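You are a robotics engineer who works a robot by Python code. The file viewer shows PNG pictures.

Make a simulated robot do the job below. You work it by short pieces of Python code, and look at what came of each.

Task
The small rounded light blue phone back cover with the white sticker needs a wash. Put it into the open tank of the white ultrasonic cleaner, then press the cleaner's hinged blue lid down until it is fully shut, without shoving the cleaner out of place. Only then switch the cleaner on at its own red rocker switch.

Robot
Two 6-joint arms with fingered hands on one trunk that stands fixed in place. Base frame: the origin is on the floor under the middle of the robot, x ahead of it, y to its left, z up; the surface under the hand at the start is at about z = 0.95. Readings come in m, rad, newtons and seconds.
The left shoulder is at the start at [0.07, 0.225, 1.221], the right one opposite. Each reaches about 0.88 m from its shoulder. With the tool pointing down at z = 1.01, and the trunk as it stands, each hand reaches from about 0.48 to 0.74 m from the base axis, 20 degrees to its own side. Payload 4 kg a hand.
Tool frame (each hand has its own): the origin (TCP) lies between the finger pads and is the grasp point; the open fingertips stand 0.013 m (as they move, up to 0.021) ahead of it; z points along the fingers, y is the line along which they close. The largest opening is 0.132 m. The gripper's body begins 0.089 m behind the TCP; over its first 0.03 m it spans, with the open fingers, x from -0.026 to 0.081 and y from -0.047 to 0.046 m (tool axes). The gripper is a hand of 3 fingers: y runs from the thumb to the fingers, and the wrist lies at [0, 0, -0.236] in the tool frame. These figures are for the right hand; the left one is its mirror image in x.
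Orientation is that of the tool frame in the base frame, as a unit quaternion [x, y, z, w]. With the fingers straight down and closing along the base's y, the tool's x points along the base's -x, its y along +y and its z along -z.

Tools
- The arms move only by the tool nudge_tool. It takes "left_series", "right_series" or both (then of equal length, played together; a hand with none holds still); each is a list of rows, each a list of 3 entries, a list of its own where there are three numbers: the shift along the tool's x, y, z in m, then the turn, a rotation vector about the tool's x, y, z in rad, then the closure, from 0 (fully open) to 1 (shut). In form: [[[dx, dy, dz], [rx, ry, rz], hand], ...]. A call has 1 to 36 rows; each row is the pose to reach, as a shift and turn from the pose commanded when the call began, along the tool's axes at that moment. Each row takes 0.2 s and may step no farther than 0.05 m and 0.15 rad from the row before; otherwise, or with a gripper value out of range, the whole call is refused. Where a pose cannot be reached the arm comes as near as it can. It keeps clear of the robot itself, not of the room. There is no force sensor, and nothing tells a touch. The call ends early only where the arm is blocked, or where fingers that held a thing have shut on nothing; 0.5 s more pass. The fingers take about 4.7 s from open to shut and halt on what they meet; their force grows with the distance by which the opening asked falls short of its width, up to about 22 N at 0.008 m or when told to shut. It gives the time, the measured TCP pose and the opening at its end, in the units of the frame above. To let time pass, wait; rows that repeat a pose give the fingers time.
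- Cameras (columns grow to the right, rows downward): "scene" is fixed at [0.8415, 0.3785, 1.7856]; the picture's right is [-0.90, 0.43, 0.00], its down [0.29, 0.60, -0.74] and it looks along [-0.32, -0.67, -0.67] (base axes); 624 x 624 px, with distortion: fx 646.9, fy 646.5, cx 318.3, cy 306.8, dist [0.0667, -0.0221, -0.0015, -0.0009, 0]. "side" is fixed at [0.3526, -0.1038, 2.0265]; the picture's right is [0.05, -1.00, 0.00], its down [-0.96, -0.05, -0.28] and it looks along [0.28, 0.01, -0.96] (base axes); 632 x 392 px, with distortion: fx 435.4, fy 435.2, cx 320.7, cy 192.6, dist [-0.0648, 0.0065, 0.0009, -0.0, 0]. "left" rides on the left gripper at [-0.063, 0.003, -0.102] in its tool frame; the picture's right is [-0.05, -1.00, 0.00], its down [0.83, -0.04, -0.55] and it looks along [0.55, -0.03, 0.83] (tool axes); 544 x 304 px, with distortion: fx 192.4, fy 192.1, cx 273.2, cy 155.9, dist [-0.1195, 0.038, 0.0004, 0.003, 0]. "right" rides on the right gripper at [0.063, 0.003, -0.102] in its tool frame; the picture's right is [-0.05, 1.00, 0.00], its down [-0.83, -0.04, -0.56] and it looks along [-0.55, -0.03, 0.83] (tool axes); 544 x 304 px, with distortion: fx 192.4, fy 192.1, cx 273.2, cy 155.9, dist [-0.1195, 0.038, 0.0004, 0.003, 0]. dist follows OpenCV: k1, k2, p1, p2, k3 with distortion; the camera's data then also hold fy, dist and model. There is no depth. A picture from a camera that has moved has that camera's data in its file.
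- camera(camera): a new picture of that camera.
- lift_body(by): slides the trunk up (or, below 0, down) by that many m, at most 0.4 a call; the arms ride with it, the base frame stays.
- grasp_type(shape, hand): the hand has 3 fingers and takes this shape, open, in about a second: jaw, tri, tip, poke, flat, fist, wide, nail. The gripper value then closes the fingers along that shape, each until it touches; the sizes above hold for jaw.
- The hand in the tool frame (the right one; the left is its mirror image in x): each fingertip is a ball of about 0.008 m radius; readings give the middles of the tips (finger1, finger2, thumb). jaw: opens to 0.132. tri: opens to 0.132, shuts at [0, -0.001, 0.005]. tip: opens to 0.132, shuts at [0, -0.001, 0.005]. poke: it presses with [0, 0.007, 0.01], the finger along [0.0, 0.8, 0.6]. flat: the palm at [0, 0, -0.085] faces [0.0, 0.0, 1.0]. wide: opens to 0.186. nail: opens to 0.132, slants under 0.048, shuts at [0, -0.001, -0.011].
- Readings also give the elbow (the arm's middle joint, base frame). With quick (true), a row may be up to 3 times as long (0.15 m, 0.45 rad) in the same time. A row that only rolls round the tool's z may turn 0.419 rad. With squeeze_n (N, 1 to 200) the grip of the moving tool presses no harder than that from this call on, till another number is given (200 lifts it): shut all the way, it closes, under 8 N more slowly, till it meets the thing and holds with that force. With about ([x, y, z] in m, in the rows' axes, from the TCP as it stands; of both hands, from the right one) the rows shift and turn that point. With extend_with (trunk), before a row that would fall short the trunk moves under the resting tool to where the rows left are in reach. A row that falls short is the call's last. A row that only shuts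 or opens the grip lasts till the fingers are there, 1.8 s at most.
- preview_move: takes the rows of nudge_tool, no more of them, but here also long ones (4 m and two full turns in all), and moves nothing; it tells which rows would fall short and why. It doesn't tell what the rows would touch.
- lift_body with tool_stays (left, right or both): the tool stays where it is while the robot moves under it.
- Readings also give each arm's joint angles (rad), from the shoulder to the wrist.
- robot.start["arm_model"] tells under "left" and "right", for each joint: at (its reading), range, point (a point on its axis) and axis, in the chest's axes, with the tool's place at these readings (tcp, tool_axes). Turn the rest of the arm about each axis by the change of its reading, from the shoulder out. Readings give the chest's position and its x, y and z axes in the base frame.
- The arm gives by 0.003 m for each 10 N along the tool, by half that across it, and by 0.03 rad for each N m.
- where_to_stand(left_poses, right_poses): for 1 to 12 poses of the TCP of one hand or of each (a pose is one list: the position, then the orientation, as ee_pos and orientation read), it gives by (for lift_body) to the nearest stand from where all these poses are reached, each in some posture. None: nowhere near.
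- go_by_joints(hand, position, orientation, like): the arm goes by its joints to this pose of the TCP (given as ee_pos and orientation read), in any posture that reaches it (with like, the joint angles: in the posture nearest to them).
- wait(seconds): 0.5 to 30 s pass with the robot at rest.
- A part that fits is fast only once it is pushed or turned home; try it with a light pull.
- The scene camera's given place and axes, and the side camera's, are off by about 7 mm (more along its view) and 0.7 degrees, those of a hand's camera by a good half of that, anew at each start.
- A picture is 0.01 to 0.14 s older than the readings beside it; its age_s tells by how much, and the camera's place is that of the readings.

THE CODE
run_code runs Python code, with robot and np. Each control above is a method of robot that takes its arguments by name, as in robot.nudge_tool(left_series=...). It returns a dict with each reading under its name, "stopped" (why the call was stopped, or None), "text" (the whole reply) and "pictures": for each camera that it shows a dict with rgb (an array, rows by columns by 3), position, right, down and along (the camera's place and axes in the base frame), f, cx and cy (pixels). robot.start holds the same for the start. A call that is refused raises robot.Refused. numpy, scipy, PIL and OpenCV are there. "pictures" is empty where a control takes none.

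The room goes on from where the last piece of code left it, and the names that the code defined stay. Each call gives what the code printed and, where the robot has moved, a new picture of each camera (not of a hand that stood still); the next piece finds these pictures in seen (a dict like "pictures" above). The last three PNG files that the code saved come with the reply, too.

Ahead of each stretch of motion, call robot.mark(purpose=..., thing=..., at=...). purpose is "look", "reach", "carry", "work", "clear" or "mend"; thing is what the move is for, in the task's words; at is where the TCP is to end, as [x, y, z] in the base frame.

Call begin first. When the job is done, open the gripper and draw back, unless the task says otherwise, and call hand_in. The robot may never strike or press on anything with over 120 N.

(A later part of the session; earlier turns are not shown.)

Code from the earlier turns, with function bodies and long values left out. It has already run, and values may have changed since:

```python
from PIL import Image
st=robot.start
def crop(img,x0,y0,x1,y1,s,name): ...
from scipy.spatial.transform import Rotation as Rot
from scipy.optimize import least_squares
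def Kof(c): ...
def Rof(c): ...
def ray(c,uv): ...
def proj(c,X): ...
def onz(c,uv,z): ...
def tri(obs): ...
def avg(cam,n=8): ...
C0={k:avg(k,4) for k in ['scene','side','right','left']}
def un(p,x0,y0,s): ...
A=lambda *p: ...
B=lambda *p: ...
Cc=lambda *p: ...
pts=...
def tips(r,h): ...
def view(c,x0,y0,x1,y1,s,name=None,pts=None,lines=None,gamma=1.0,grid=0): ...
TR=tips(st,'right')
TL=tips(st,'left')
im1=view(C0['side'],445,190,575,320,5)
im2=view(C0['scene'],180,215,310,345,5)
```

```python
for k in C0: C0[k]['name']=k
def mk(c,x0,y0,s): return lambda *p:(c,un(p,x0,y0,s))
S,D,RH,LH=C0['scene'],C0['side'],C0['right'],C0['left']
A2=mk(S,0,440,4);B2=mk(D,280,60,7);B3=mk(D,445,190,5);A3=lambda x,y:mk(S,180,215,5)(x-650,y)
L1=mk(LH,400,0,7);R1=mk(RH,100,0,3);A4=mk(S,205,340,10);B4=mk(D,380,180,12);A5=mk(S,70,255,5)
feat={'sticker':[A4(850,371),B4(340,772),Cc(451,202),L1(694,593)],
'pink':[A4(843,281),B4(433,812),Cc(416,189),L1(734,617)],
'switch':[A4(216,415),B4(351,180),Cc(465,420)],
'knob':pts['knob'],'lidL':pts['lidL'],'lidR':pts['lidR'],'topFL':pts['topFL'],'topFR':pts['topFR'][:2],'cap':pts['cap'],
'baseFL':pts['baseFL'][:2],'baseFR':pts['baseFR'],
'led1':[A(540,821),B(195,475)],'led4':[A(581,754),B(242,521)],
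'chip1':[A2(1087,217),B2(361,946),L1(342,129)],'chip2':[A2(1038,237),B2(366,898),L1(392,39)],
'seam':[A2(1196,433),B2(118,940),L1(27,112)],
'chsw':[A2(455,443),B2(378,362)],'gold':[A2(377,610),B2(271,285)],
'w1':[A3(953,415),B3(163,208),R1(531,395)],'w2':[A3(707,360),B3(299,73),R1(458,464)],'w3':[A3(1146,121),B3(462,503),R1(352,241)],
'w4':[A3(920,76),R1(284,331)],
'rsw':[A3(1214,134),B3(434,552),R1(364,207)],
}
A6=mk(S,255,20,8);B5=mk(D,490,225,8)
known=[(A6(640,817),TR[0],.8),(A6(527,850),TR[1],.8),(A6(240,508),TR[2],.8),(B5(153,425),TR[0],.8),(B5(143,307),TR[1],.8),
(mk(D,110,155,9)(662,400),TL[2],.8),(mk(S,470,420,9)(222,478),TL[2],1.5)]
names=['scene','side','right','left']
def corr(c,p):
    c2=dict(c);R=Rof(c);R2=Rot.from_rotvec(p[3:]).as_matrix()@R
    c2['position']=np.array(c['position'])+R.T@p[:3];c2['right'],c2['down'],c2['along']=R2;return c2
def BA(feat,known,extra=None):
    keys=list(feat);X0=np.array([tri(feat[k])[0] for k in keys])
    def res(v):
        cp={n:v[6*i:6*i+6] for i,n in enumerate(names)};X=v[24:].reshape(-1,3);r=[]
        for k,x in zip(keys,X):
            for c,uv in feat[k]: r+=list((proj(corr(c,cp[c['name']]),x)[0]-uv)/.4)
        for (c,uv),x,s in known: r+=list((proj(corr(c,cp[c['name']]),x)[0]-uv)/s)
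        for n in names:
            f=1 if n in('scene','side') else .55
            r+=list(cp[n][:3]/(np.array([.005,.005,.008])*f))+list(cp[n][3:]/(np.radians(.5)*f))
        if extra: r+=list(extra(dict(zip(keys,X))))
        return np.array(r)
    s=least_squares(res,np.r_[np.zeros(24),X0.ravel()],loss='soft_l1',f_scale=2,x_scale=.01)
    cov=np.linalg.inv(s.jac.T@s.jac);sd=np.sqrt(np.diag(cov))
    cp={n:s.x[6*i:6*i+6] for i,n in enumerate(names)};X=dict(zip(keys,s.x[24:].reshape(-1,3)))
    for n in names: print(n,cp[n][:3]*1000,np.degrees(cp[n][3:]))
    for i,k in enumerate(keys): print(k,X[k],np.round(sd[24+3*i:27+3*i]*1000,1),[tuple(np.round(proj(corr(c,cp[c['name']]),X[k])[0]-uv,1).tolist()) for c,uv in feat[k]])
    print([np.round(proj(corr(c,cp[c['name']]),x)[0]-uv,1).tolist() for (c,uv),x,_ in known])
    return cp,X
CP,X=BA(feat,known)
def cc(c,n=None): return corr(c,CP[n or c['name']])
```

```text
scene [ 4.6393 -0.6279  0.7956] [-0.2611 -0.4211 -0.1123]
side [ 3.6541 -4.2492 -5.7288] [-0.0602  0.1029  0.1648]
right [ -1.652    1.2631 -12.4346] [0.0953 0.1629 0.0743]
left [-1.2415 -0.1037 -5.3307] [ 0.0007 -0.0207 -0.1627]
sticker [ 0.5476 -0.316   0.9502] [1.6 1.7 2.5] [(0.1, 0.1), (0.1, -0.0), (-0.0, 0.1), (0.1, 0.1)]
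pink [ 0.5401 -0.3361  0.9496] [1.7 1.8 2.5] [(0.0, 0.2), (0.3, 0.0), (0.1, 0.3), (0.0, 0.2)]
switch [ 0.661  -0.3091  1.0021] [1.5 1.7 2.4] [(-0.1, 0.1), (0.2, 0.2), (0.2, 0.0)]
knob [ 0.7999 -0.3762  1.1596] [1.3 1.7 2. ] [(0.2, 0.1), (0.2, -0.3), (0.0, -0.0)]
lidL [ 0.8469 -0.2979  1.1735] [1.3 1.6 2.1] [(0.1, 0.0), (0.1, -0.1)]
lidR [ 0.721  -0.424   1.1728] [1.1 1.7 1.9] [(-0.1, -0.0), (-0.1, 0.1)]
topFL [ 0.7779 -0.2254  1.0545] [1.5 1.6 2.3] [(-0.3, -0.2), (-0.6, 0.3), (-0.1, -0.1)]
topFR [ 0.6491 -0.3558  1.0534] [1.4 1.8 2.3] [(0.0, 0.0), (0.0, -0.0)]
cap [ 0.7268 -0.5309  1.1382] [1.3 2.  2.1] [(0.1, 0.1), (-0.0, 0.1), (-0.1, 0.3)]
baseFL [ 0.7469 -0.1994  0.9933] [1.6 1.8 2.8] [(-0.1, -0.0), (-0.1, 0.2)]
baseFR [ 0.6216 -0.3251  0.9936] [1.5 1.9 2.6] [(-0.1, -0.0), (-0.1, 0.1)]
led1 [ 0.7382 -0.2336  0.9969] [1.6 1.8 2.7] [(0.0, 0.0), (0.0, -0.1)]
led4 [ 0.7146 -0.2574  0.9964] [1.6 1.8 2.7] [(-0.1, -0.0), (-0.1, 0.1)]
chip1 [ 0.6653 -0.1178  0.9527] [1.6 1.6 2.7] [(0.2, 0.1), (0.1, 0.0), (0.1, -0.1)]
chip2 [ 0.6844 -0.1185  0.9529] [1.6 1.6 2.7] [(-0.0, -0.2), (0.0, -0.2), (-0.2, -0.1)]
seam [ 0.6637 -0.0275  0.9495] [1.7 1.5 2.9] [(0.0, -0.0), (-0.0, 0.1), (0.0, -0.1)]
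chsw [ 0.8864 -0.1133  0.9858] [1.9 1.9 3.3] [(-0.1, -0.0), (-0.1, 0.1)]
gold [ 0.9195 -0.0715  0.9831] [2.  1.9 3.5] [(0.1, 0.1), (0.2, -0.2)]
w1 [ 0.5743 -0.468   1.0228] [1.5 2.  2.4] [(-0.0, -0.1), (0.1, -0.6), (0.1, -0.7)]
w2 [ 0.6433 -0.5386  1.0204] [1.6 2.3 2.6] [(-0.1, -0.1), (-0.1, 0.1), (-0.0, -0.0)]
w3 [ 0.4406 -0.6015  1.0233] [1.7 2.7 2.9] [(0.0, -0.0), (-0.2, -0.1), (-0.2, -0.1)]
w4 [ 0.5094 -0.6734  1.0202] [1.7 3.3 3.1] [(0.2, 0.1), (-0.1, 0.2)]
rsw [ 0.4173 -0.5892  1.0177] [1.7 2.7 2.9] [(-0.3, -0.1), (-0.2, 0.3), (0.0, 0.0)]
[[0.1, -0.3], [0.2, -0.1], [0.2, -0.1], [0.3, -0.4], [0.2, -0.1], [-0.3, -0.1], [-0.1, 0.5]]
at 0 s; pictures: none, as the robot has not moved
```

```python
ang=np.radians(45.2);U=np.array([np.cos(ang),np.sin(ang),0]);V=np.array([np.sin(ang),-np.cos(ang),0]);Z=np.array([0,0,1.])
O=(X['topFL']+X['topFR'])/2;O[2]=0
loc=lambda p:np.array([(p-O)@U,(p-O)@V,p[2]]); W=lambda u,v,z:O+u*U+v*V+z*Z
for k in ['topFL','topFR','baseFL','baseFR','switch','led1','led4','knob','lidL','lidR','cap','sticker','w1','w2']: print(k,loc(X[k]))
def oz(o,z): return onz(cc(o[0]),o[1],z)
def t2(*o): return tri([(cc(c),uv) for c,uv in o])
zt=1.054
print('top corners',loc(oz(A5(107,750),zt)),loc(oz(A5(428,335),zt)),loc(oz(A5(472,848),zt)),loc(oz(A5(755,415),zt)))
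for nm,a,b in [('tankBL',A5(168,722),B(366,250)),('tankFL',A5(452,799),B(232,359)),('tankFR',A5(698,433),B(464,588)),('tankBR',A5(442,371),B(596,468))]:
    x,e=t2(a,b);print(nm,loc(x),e,loc(oz(a,zt)),loc(oz(b,zt)))
x,e=t2(A5(103,722),B(368,208));print('hingeL',loc(x),e)
x,e=t2(A5(420,330),B(631,462));print('hingeR',loc(x),e)
x,e=t2(A5(503,972),B(181,405));print('wallfoot L',loc(x),e)
x,e=t2(A4(198,238),B4(568,255));print('wallfoot R',loc(x),e)
def rrect(c,a,L,Wd,r,z):
    out=[]
    for (sx,sy,a0) in [(1,1,0),(-1,1,90),(-1,-1,180),(1,-1,270)]:
        for t in np.radians(np.linspace(a0,a0+90,8)):
            out.append([sx*(L/2-r)+r*np.cos(t),sy*(Wd/2-r)+r*np.sin(t)])
    out=np.array(out+out[:1]);R=np.array([[np.cos(a),-np.sin(a)],[np.sin(a),np.cos(a)]])
    return np.c_[out@R.T+c[:2],np.full(len(out),z)]
# rim outline of cover
rim=[A4(*p) for p in [(622,520),(660,425),(720,315),(790,175),(830,125),(880,110),(960,126),(1030,146),(1063,190),(1030,280),(960,410),(890,550),(820,603),(700,585),(640,560)]]+[B4(*p) for p in [(240,521),(300,560),(420,685),(560,830),(590,885),(540,960),(460,1010),(102,650),(160,570)]]
def sdf(p,c,a,L,Wd,r):
    R=np.array([[np.cos(a),np.sin(a)],[-np.sin(a),np.cos(a)]]);q=np.abs(R@(p[:2]-c))-np.array([L/2-r,Wd/2-r])
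    return np.linalg.norm(np.maximum(q,0))+min(max(q),0)-r
s=least_squares(lambda v:[sdf(oz(o,v[6]),v[:2],*v[2:6]) for o in rim],[.547,-.316,.75,.11,.048,.012,.956]);print(s.x,np.degrees(s.x[2]),np.round(s.fun*1000,1))
cv=s.x
Ls=[rrect(cv[:2],*cv[2:7])]
view(cc(S),250,340,325,412,12,'a.png',lines=Ls);view(cc(D),380,215,440,270,14,'b.png',lines=Ls);view(cc(LH),475,50,530,115,14,'c.png',lines=Ls)
```

```text
topFL [ 0.0917 -0.0003  1.0545]
topFR [-0.0917  0.0003  1.0534]
baseFL [ 0.0882 -0.0405  0.9933]
baseFR [-0.0892 -0.0408  0.9936]
switch [-0.0501 -0.0242  1.0021]
led1 [ 0.0578 -0.0226  0.9969]
led4 [ 0.0243 -0.0226  0.9964]
knob [0.0001 0.1217 1.1596]
lidL [0.0888 0.0998 1.1735]
lidR [-0.0894  0.0993  1.1728]
cap [-0.1612  0.1788  1.1382]
sticker [-0.1349 -0.0997  0.9502]
w1 [-0.2239  0.0263  1.0228]
w2 [-0.2254  0.125   1.0204]
top corners [0.093  0.1159 1.054 ] [-0.0912  0.1165  1.054 ] [0.0914 0.0001 1.054 ] [-0.0915 -0.0007  1.054 ]
tankBL [0.0763 0.1063 1.0504] [array([0.8, 0.3]), array([ 0.3, -0.3])] [0.0785 0.1053 1.054 ] [0.0753 0.1033 1.054 ]
tankFL [0.0784 0.0129 1.0549] [array([0.4, 0.1]), array([ 0.1, -0.1])] [0.0777 0.0139 1.054 ] [0.0785 0.0127 1.054 ]
tankFR [-0.0782  0.0125  1.054 ] [array([0.3, 0.1]), array([ 0.1, -0.1])] [-0.0782  0.0129  1.054 ] [-0.0783  0.012   1.054 ]
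tankBR [-0.0795  0.105   1.0516] [array([0.2, 0.1]), array([ 0.1, -0.1])] [-0.0774  0.1037  1.054 ] [-0.0797  0.1034  1.054 ]
hingeL [0.0892 0.1174 1.0613] [array([0.3, 0.1]), array([ 0.1, -0.1])]
hingeR [-0.0891  0.117   1.0577] [array([0.3, 0.1]), array([ 0.1, -0.1])]
wallfoot L [0.0903 0.     0.9944] [array([0.4, 0.1]), array([ 0.1, -0.1])]
wallfoot R [-0.0908 -0.0008  0.995 ] [array([-0.4, -0.2]), array([-0.2,  0.3])]
[ 0.5482 -0.3159  0.7842  0.1124  0.047   0.0138  0.9567] 44.93179604304968 [-0.4  0.2 -0.   0.7  0.1  0.2  0.1  0.1  0.1  0.9 -0.3 -0.6 -0.5  0.8  0.4 -0.2 -0.1 -0.3 -0.3  0.1 -0.2 -0.5  0.6 -0.9]
at 0 s; pictures: a.png, b.png, c.png
```

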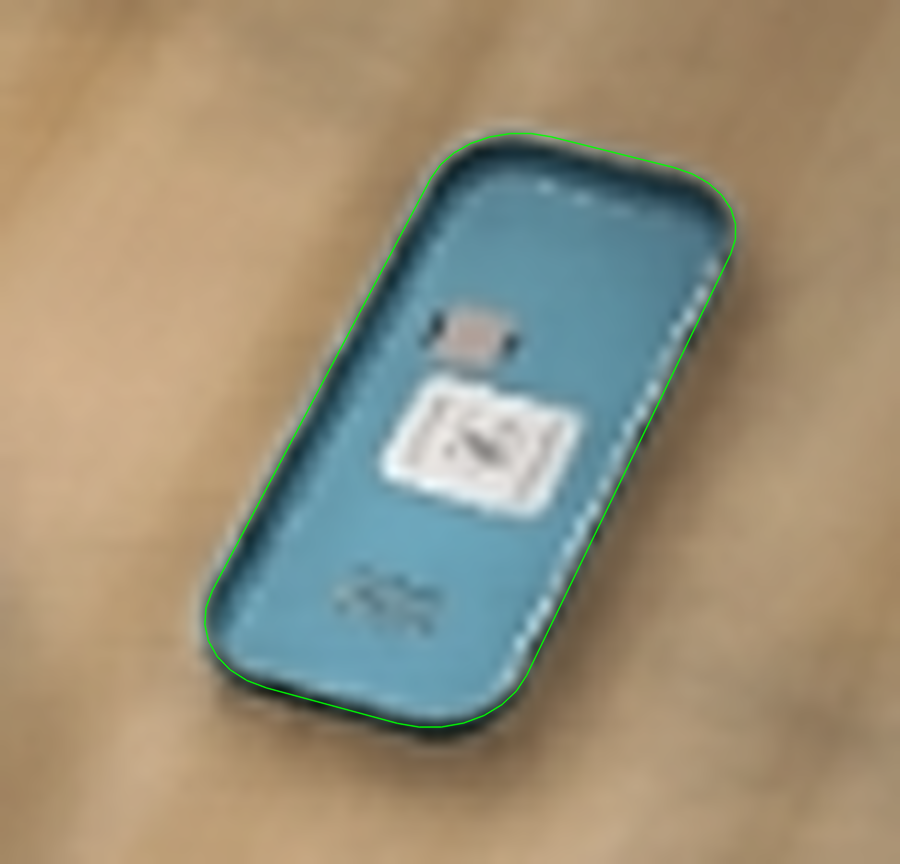

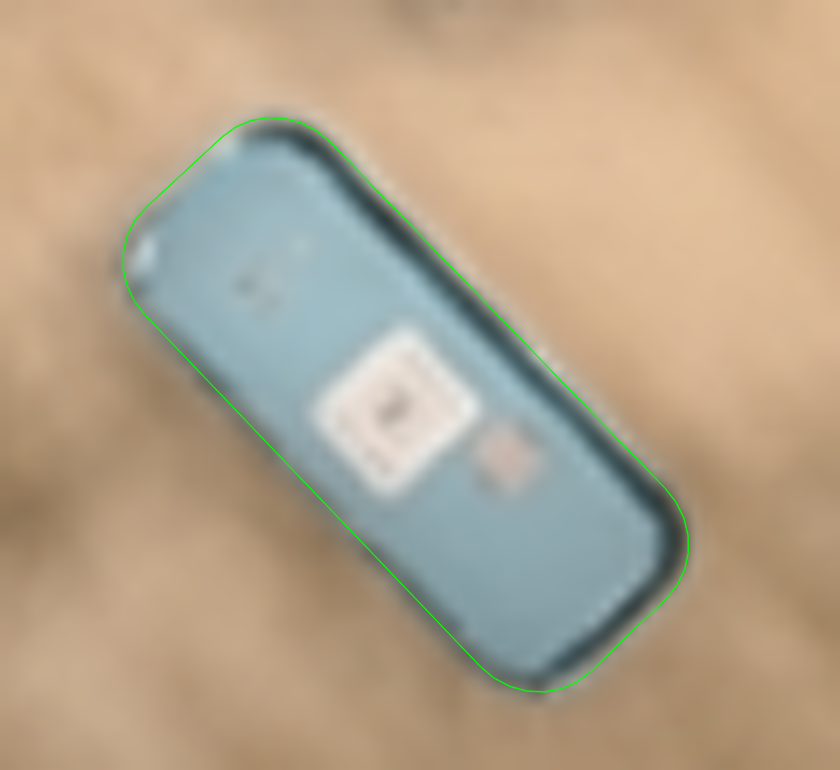

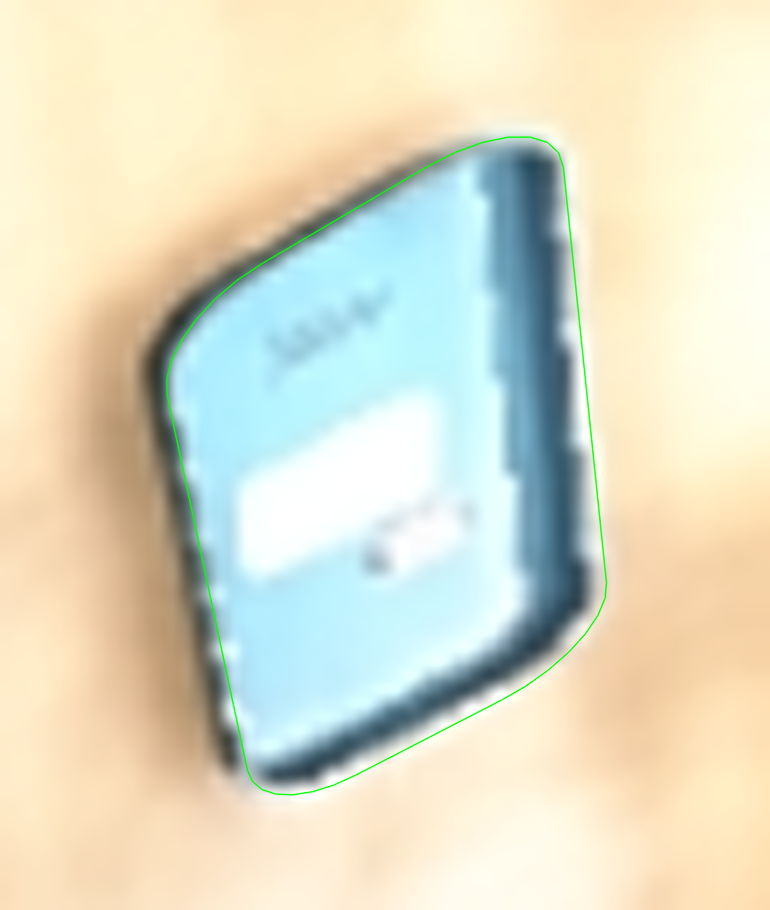

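```python
tc=W(0,.058,0)
Ls=[rrect(tc,ang,.150,.085,.014,z) for z in (1.054,0.998)]
view(cc(S),100,320,230,430,9,'a.png',lines=Ls);view(cc(D),378,110,468,196,12,'b.png',lines=Ls);view(cc(S),100,320,230,430,9,'c.png')
AM=st['arm_model']['right']
def fk(q,r=None,full=False):
    r=r or st
    cp=np.array(r['chest position']);CA=np.array(r['chest axes']).T
    R=np.eye(3);t=np.zeros(3);js=[]
    for i in range(7):
        a=np.array(AM['axis'][i]);p=np.array(AM['point'][i]);js.append(cp+CA@(R@p+t))
        if np.linalg.norm(a)<.5: continue
        Ri=Rot.from_rotvec(a/np.linalg.norm(a)*(q[i]-AM['at'][i])).as_matrix()
        t=R@(p-Ri@p)+t;R=R@Ri
    p=cp+CA@(R@np.array(AM['tcp'])+t);Rt=CA@R@np.array(AM['tool_axes']).T
    return (p,Rot.from_matrix(Rt),js) if full else (p,Rot.from_matrix(Rt))
q0=np.array(st['right_joint angles']);p,R,js=fk(q0,full=True);print(p,R.as_quat(),js)
print(st['right_ee_pos'],st['right_orientation'],st['right_elbow'])
def ori(lu=0,lv=0,yaw=0):
    # tool down, y=-V; wrist leans toward -U by lu, toward -V by lv (deg)
    R0=Rot.from_matrix(np.array([-U,-V,-Z]).T)
    return Rot.from_rotvec(-U*np.radians(lv))*Rot.from_rotvec(V*np.radians(lu))*Rot.from_rotvec(Z*np.radians(yaw))*R0
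print(np.linalg.det(np.array([-U,-V,-Z])), [ (ori(*a).apply([0,0,1])@np.array([U,V,Z]).T) for a in [(20,0),(0,20)]])
def rel(p0,R0,p,R,g): return [R0.inv().apply(p-p0).tolist(),(R0.inv()*R).as_rotvec().tolist(),float(g)]
p0=np.array(st['right_ee_pos']);R0=Rot.from_quat(st['right_orientation'])
for a in [(0,0),(10,5),(15,5),(20,0),(20,5),(25,0),(30,0),(10,10)]:
    r=robot.where_to_stand(right_poses=[list(W(0,.058,1.04))+list(ori(*a).as_quat())]);print(a,r['text'])
```

```text
[ 0.4163 -0.4686  1.3731] [-0.003   0.9998 -0.0009 -0.0196] [array([ 0.0704, -0.1556,  1.2217]), array([ 0.0704, -0.2256,  1.2218]), array([ 0.0824, -0.2728,  1.3053]), array([ 0.1399, -0.383 ,  1.4962]), array([ 0.2242, -0.4191,  1.5494]), array([ 0.4256, -0.4681,  1.6093]), array([ 0.4234, -0.4682,  1.5543])]
[0.4422, -0.4678, 1.3652] [-0.004, 1.0, -0.002, -0.029] [0.1424, -0.3798, 1.4942]
1.0 [array([ 0.342 ,  0.    , -0.9397]), array([-0.    ,  0.342 , -0.9397])]
(0, 0) by: None
(10, 5) by: None
(15, 5) by: None
(20, 0) by: None
(20, 5) by: None
(25, 0) by: None
(30, 0) by: None
(10, 10) by: None
at 0 s; pictures: scene, side, a.png, b.png, c.png
```

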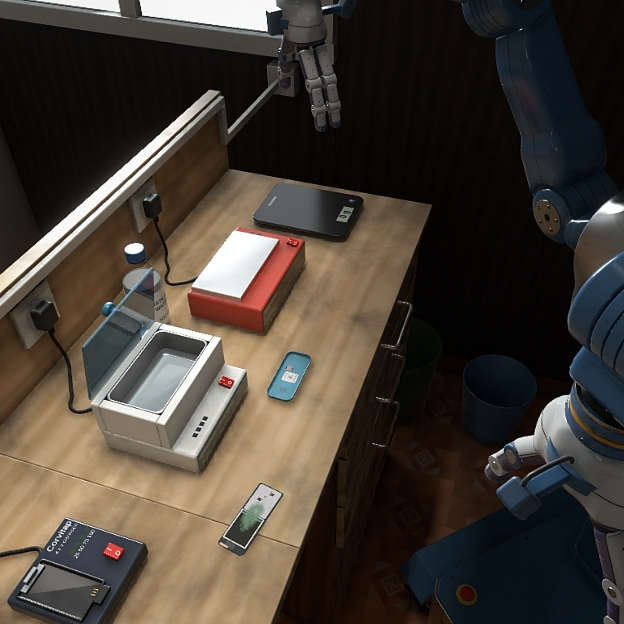

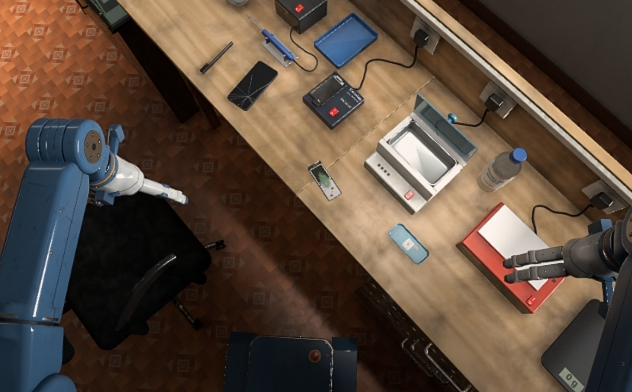

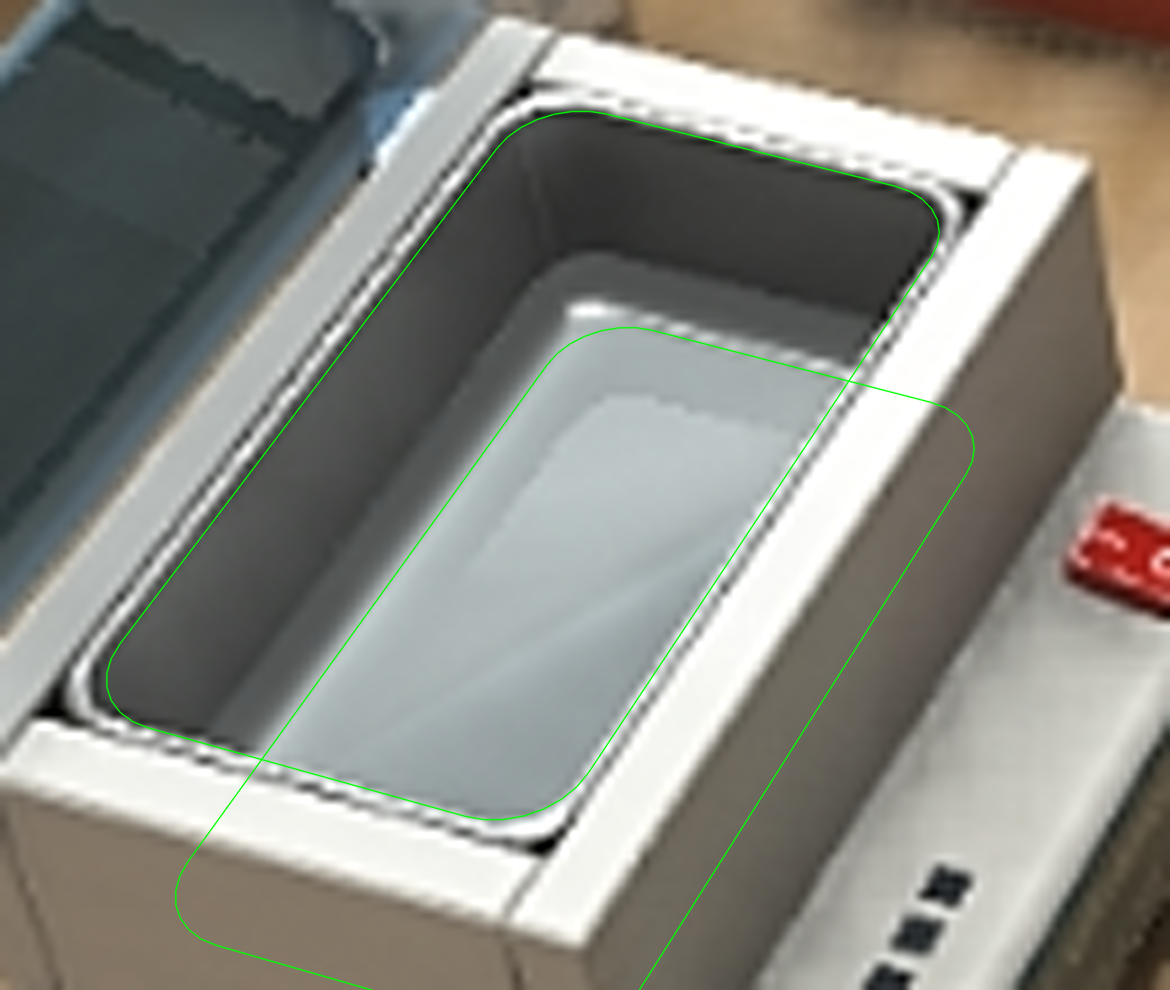

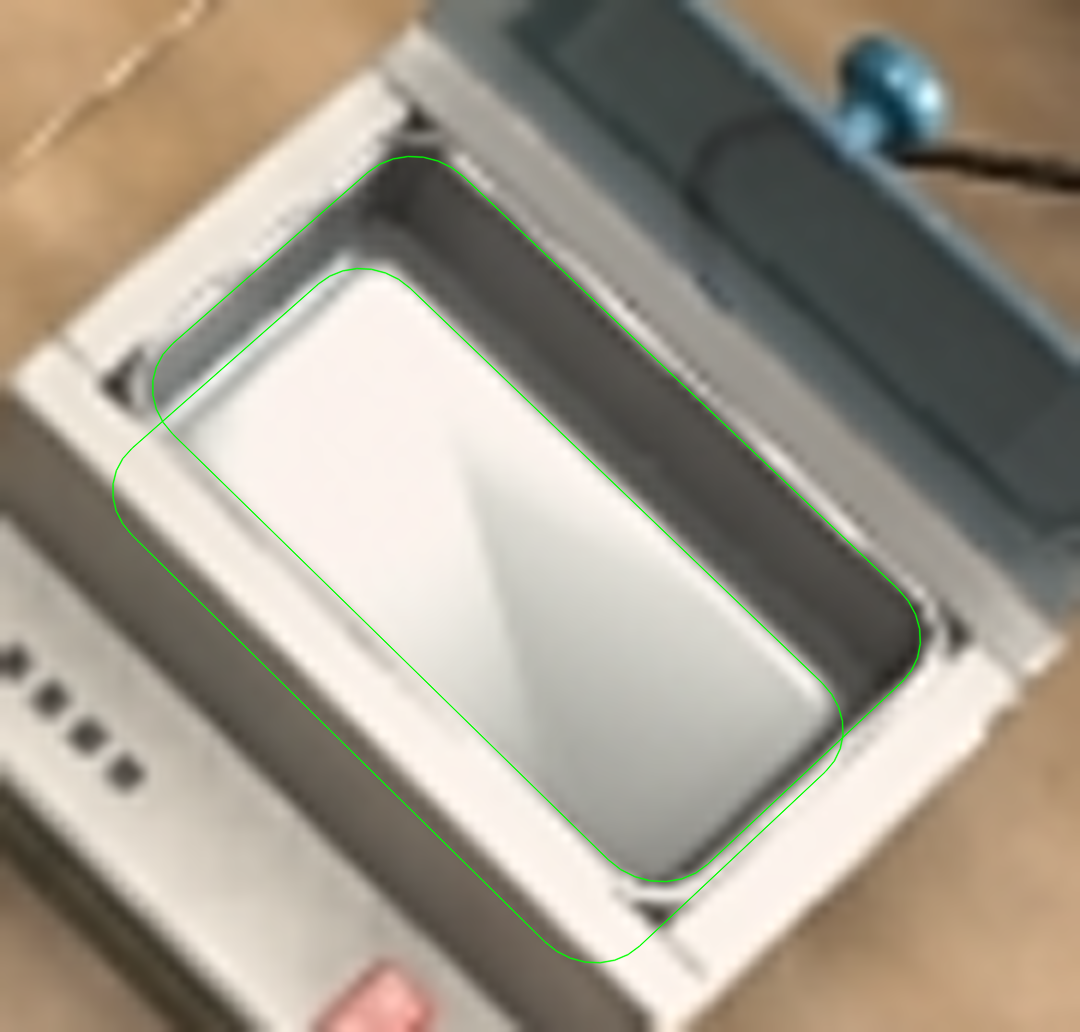

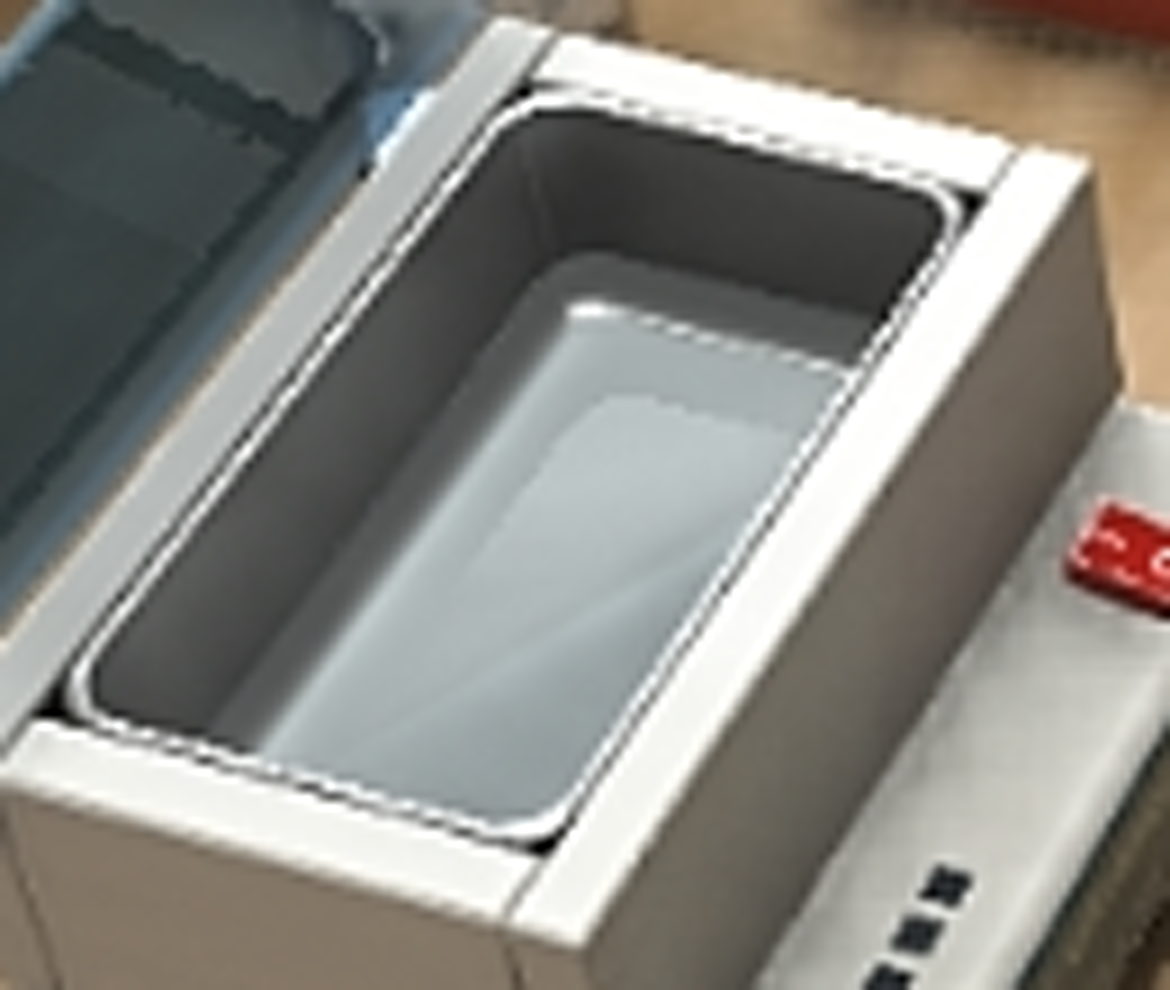

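```python
def prev(poses,r=None,g=.5):
    r=r or st
    p0=np.array(r['right_ee_pos']);R0=Rot.from_quat(r['right_orientation'])
    return robot.preview_move(right_series=[rel(p0,R0,p,R,g) for p,R in poses])
pc=np.array([.548,-.316,0])
print(prev([(pc+1.03*Z,ori()),(pc+.97*Z,ori()),(pc+1.12*Z,ori())])['text'])
for a in [(0,0),(20,0),(30,0),(20,10),(30,10),(40,0)]:
    print(a,prev([(pc+1.12*Z,ori()),(W(0,.058,1.1),ori(*a)),(W(0,.058,1.04),ori(*a))])['text'])
print(robot.where_to_stand(right_poses=[[.548,-.316,1.0]+ori().as_quat().tolist()]))
```

```text
every row is in reach
right fingertips at the last pose, as now bent (base frame): [[0.486, -0.273, 1.115], [0.503, -0.256, 1.115], [0.6, -0.369, 1.116]]
(0, 0) right hand would fall short: row 2, 3 (row 2: the arm is stretched; short by 0.06 m and 0.0 rad; no clear posture reaches the last pose from here; it does with the tool turned by [0.0, -0.524, 0.0] rad about the base axes; with extend_with the robot looks for a place from which the rows are in reach)
right fingertips at the last pose, as now bent (base frame): [[0.693, -0.288, 1.035], [0.71, -0.271, 1.035], [0.807, -0.385, 1.037]]
(20, 0) right hand would fall short: row 2, 3 (row 2: the arm is stretched; short by 0.015 m and 0.017 rad; no clear posture reaches the last pose from here; it does with the tool turned by [-0.175, -0.175, -0.087] rad about the base axes; with extend_with the robot looks for a place from which the rows are in reach)
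right fingertips at the last pose, as now bent (base frame): [[0.694, -0.287, 1.032], [0.71, -0.271, 1.04], [0.808, -0.384, 1.037]]
(30, 0) every row is in reach
right fingertips at the last pose, as now bent (base frame): [[0.696, -0.285, 1.03], [0.71, -0.271, 1.042], [0.808, -0.384, 1.037]]
(20, 10) every row is in reach
right fingertips at the last pose, as now bent (base frame): [[0.696, -0.289, 1.019], [0.711, -0.272, 1.027], [0.807, -0.384, 1.05]]
(30, 10) every row is in reach
right fingertips at the last pose, as now bent (base frame): [[0.698, -0.288, 1.017], [0.711, -0.271, 1.029], [0.808, -0.383, 1.051]]
(40, 0) every row is in reach
right fingertips at the last pose, as now bent (base frame): [[0.697, -0.284, 1.029], [0.71, -0.271, 1.044], [0.809, -0.383, 1.038]]
{'stopped': None, 'text': 'by: 0.0', 'by': 0.0, 'pictures': {}}
at 0 s; pictures: scene, side
```

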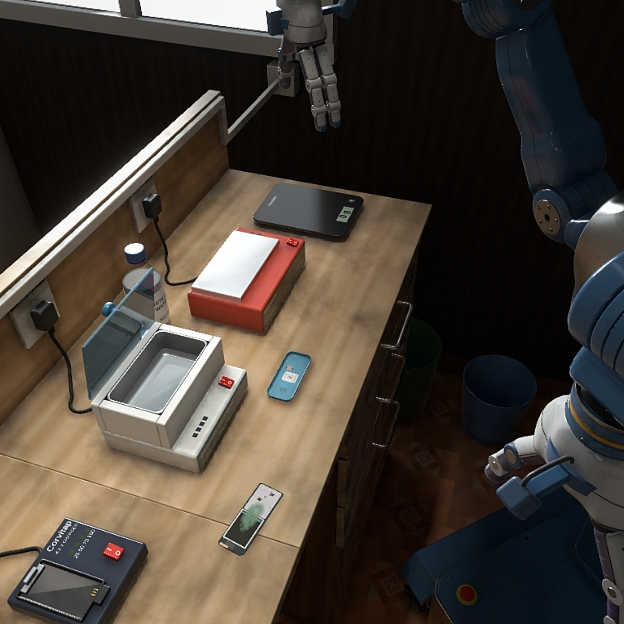

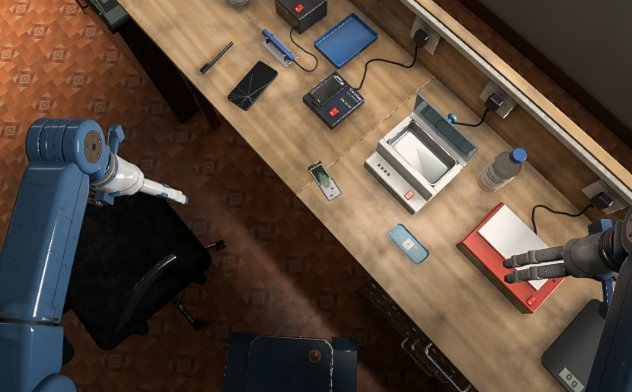

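```python
from scipy.spatial.transform import Slerp
from scipy.ndimage import gaussian_filter1d
cur=st;G=0.0;LOG=[]
def pose(r=None):
    r=r or cur; return np.array(r['right_ee_pos']),Rot.from_quat(r['right_orientation'])
def plan(wps,vmax=.042,wmax=.12,nmin=2,blend=.06,start=None):
    p0,R0=start or pose()
    K=np.array([np.r_[np.zeros(6),G]]+[np.r_[R0.inv().apply(p-p0),(R0.inv()*R).as_rotvec(),g] for p,R,g in wps])
    d=np.diff(K,axis=0);L=np.maximum(np.maximum(np.linalg.norm(d[:,:3],axis=1)/vmax,np.linalg.norm(d[:,3:6],axis=1)/wmax),1e-3)
    s=np.r_[0,np.cumsum(L)];ss=np.linspace(0,s[-1],401)
    Dn=np.array([np.interp(ss,s,K[:,j]) for j in range(7)]).T
    if len(wps)>1 and blend:
        E=np.vstack([2*Dn[0]-Dn[:0:-1],Dn,2*Dn[-1]-Dn[-2::-1]]);Dn=gaussian_filter1d(E,blend*400,axis=0)[400:801]
    a=.25;n=max(nmin,int(np.ceil(s[-1]/(1-a))));t=np.arange(1,n+1)/n
    f=np.where(t<a,t*t/(2*a*(1-a)),np.where(t>1-a,1-(1-t)**2/(2*a*(1-a)),(t-a/2)/(1-a)))
    Rw=np.array([np.interp(f*s[-1],ss,Dn[:,j]) for j in range(7)]).T
    rows=[[r[:3].tolist(),r[3:6].tolist(),float(np.clip(r[6],0,1))] for r in Rw]
    ps=[(p0+R0.apply(r[:3]),R0*Rot.from_rotvec(r[3:6])) for r in Rw]
    return rows,ps
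def run(rows,**kw):
    global cur,G
    r=robot.nudge_tool(right_series=rows,**kw);cur={**cur,**r};G=rows[-1][2];LOG.append(cur)
    print(r['text']);return r
gp=np.array([cv[0],cv[1],0])+.02*U
rows,ps=plan([(gp+1.10*Z,ori(),.54),(gp+1.015*Z,ori(),.54)],nmin=16)
print(len(rows),robot.preview_move(right_series=rows)['text'])
robot.mark(purpose='reach',thing='light blue phone back cover',at=(gp+.97*Z).tolist())
r=run(rows)
p,R=pose();print(p-gp,np.degrees((R*ori().inv()).as_rotvec()))
```

```text
16 every row is in reach
right fingertips at the last pose, as now bent (base frame): [[0.501, -0.258, 1.01], [0.518, -0.241, 1.01], [0.615, -0.355, 1.011]]
time_s: 4.3
left_ee_pos: [0.5468, 0.226, 1.2912]
left_orientation: [0.0, 1.0, 0.0, -0.002]
left_finger_gap: 0.1319
left_shape: jaw
left_fingertips: [[-0.0117, 0.0737, 0.0051], [0.0124, 0.0732, 0.0043], [0.0004, -0.0749, 0.0039]]
left_joint angles: [2.82, 0.0, 0.0, 1.278, 0.0, -1.525, 1.571]
left_elbow: [0.1992, 0.2258, 1.5176]
right_ee_pos: [0.5614, -0.3019, 1.0155]
right_orientation: [-0.385, 0.923, -0.001, 0.002]
right_finger_gap: 0.0601
right_shape: jaw
right_fingertips: [[0.0117, 0.0386, 0.006], [-0.0117, 0.0383, 0.0058], [0.0004, -0.0408, 0.004]]
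right_joint angles: [2.499, 0.239, 0.0, 1.67, -0.264, -0.81, -2.327]
right_elbow: [0.2813, -0.3, 1.4551]
right joints allow a turn about the tool's z of: [5.236, -0.524]
trunk travel left (down, up): [-0.754, 0.086]
chest position: [0.0237, -0.0006, 1.2213]
chest axes: [[0.9998, 0.0003, -0.0191], [-0.0003, 1.0, 0.0], [0.0191, 0.0, 0.9998]]
[-0.0009 -0.0002  1.0155] [-0.0177 -0.2556  0.0838]
at 4 s; pictures: scene, right, side
```

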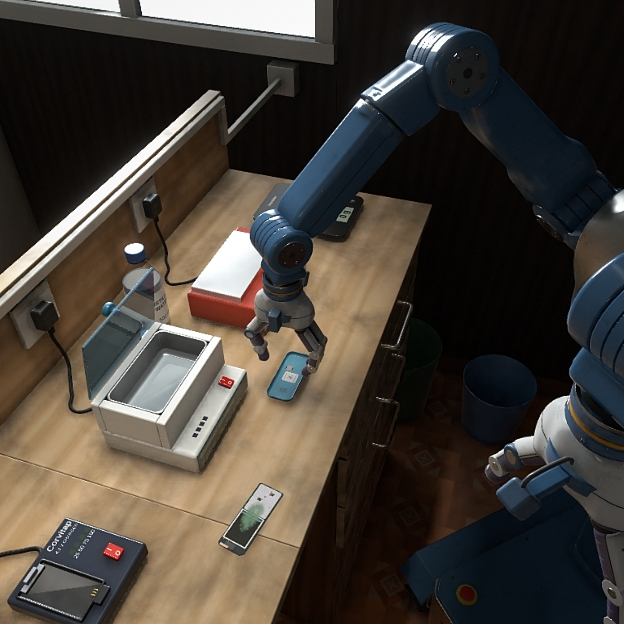

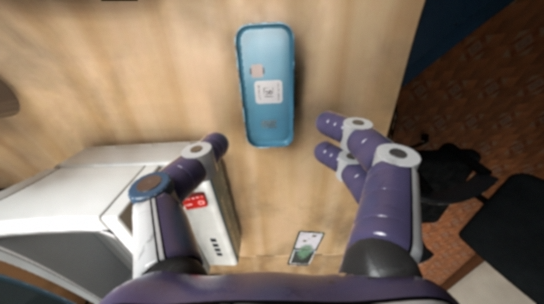

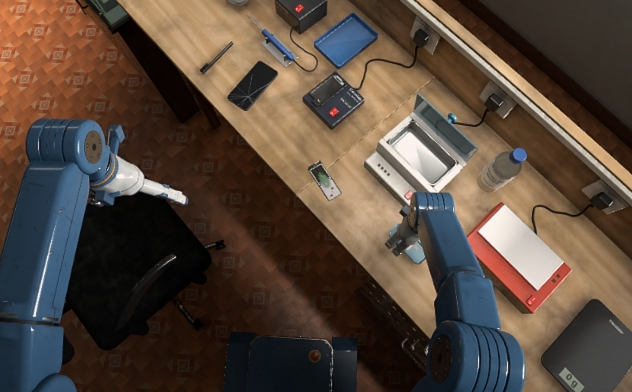

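```python
def snap(cams=('scene','side','right'),n=4):
    o={}
    for k in cams: o[k]=avg(k,n if k!='right' else 2*n);o[k]['name']=k
    return o
C1=snap();r1=cur;T1=tips(cur,'right')
Ls=[rrect(cv[:2],*cv[2:7])]
view(cc(C1['scene']),215,270,345,410,8,'a.png',T1,gamma=.7)
view(cc(C1['right']),120,10,440,290,4,'b.png',T1,lines=Ls,gamma=.8)
view(cc(C1['right']),220,15,310,155,8,'c.png')
```

```text
at 4 s; pictures: a.png, b.png, c.png
```

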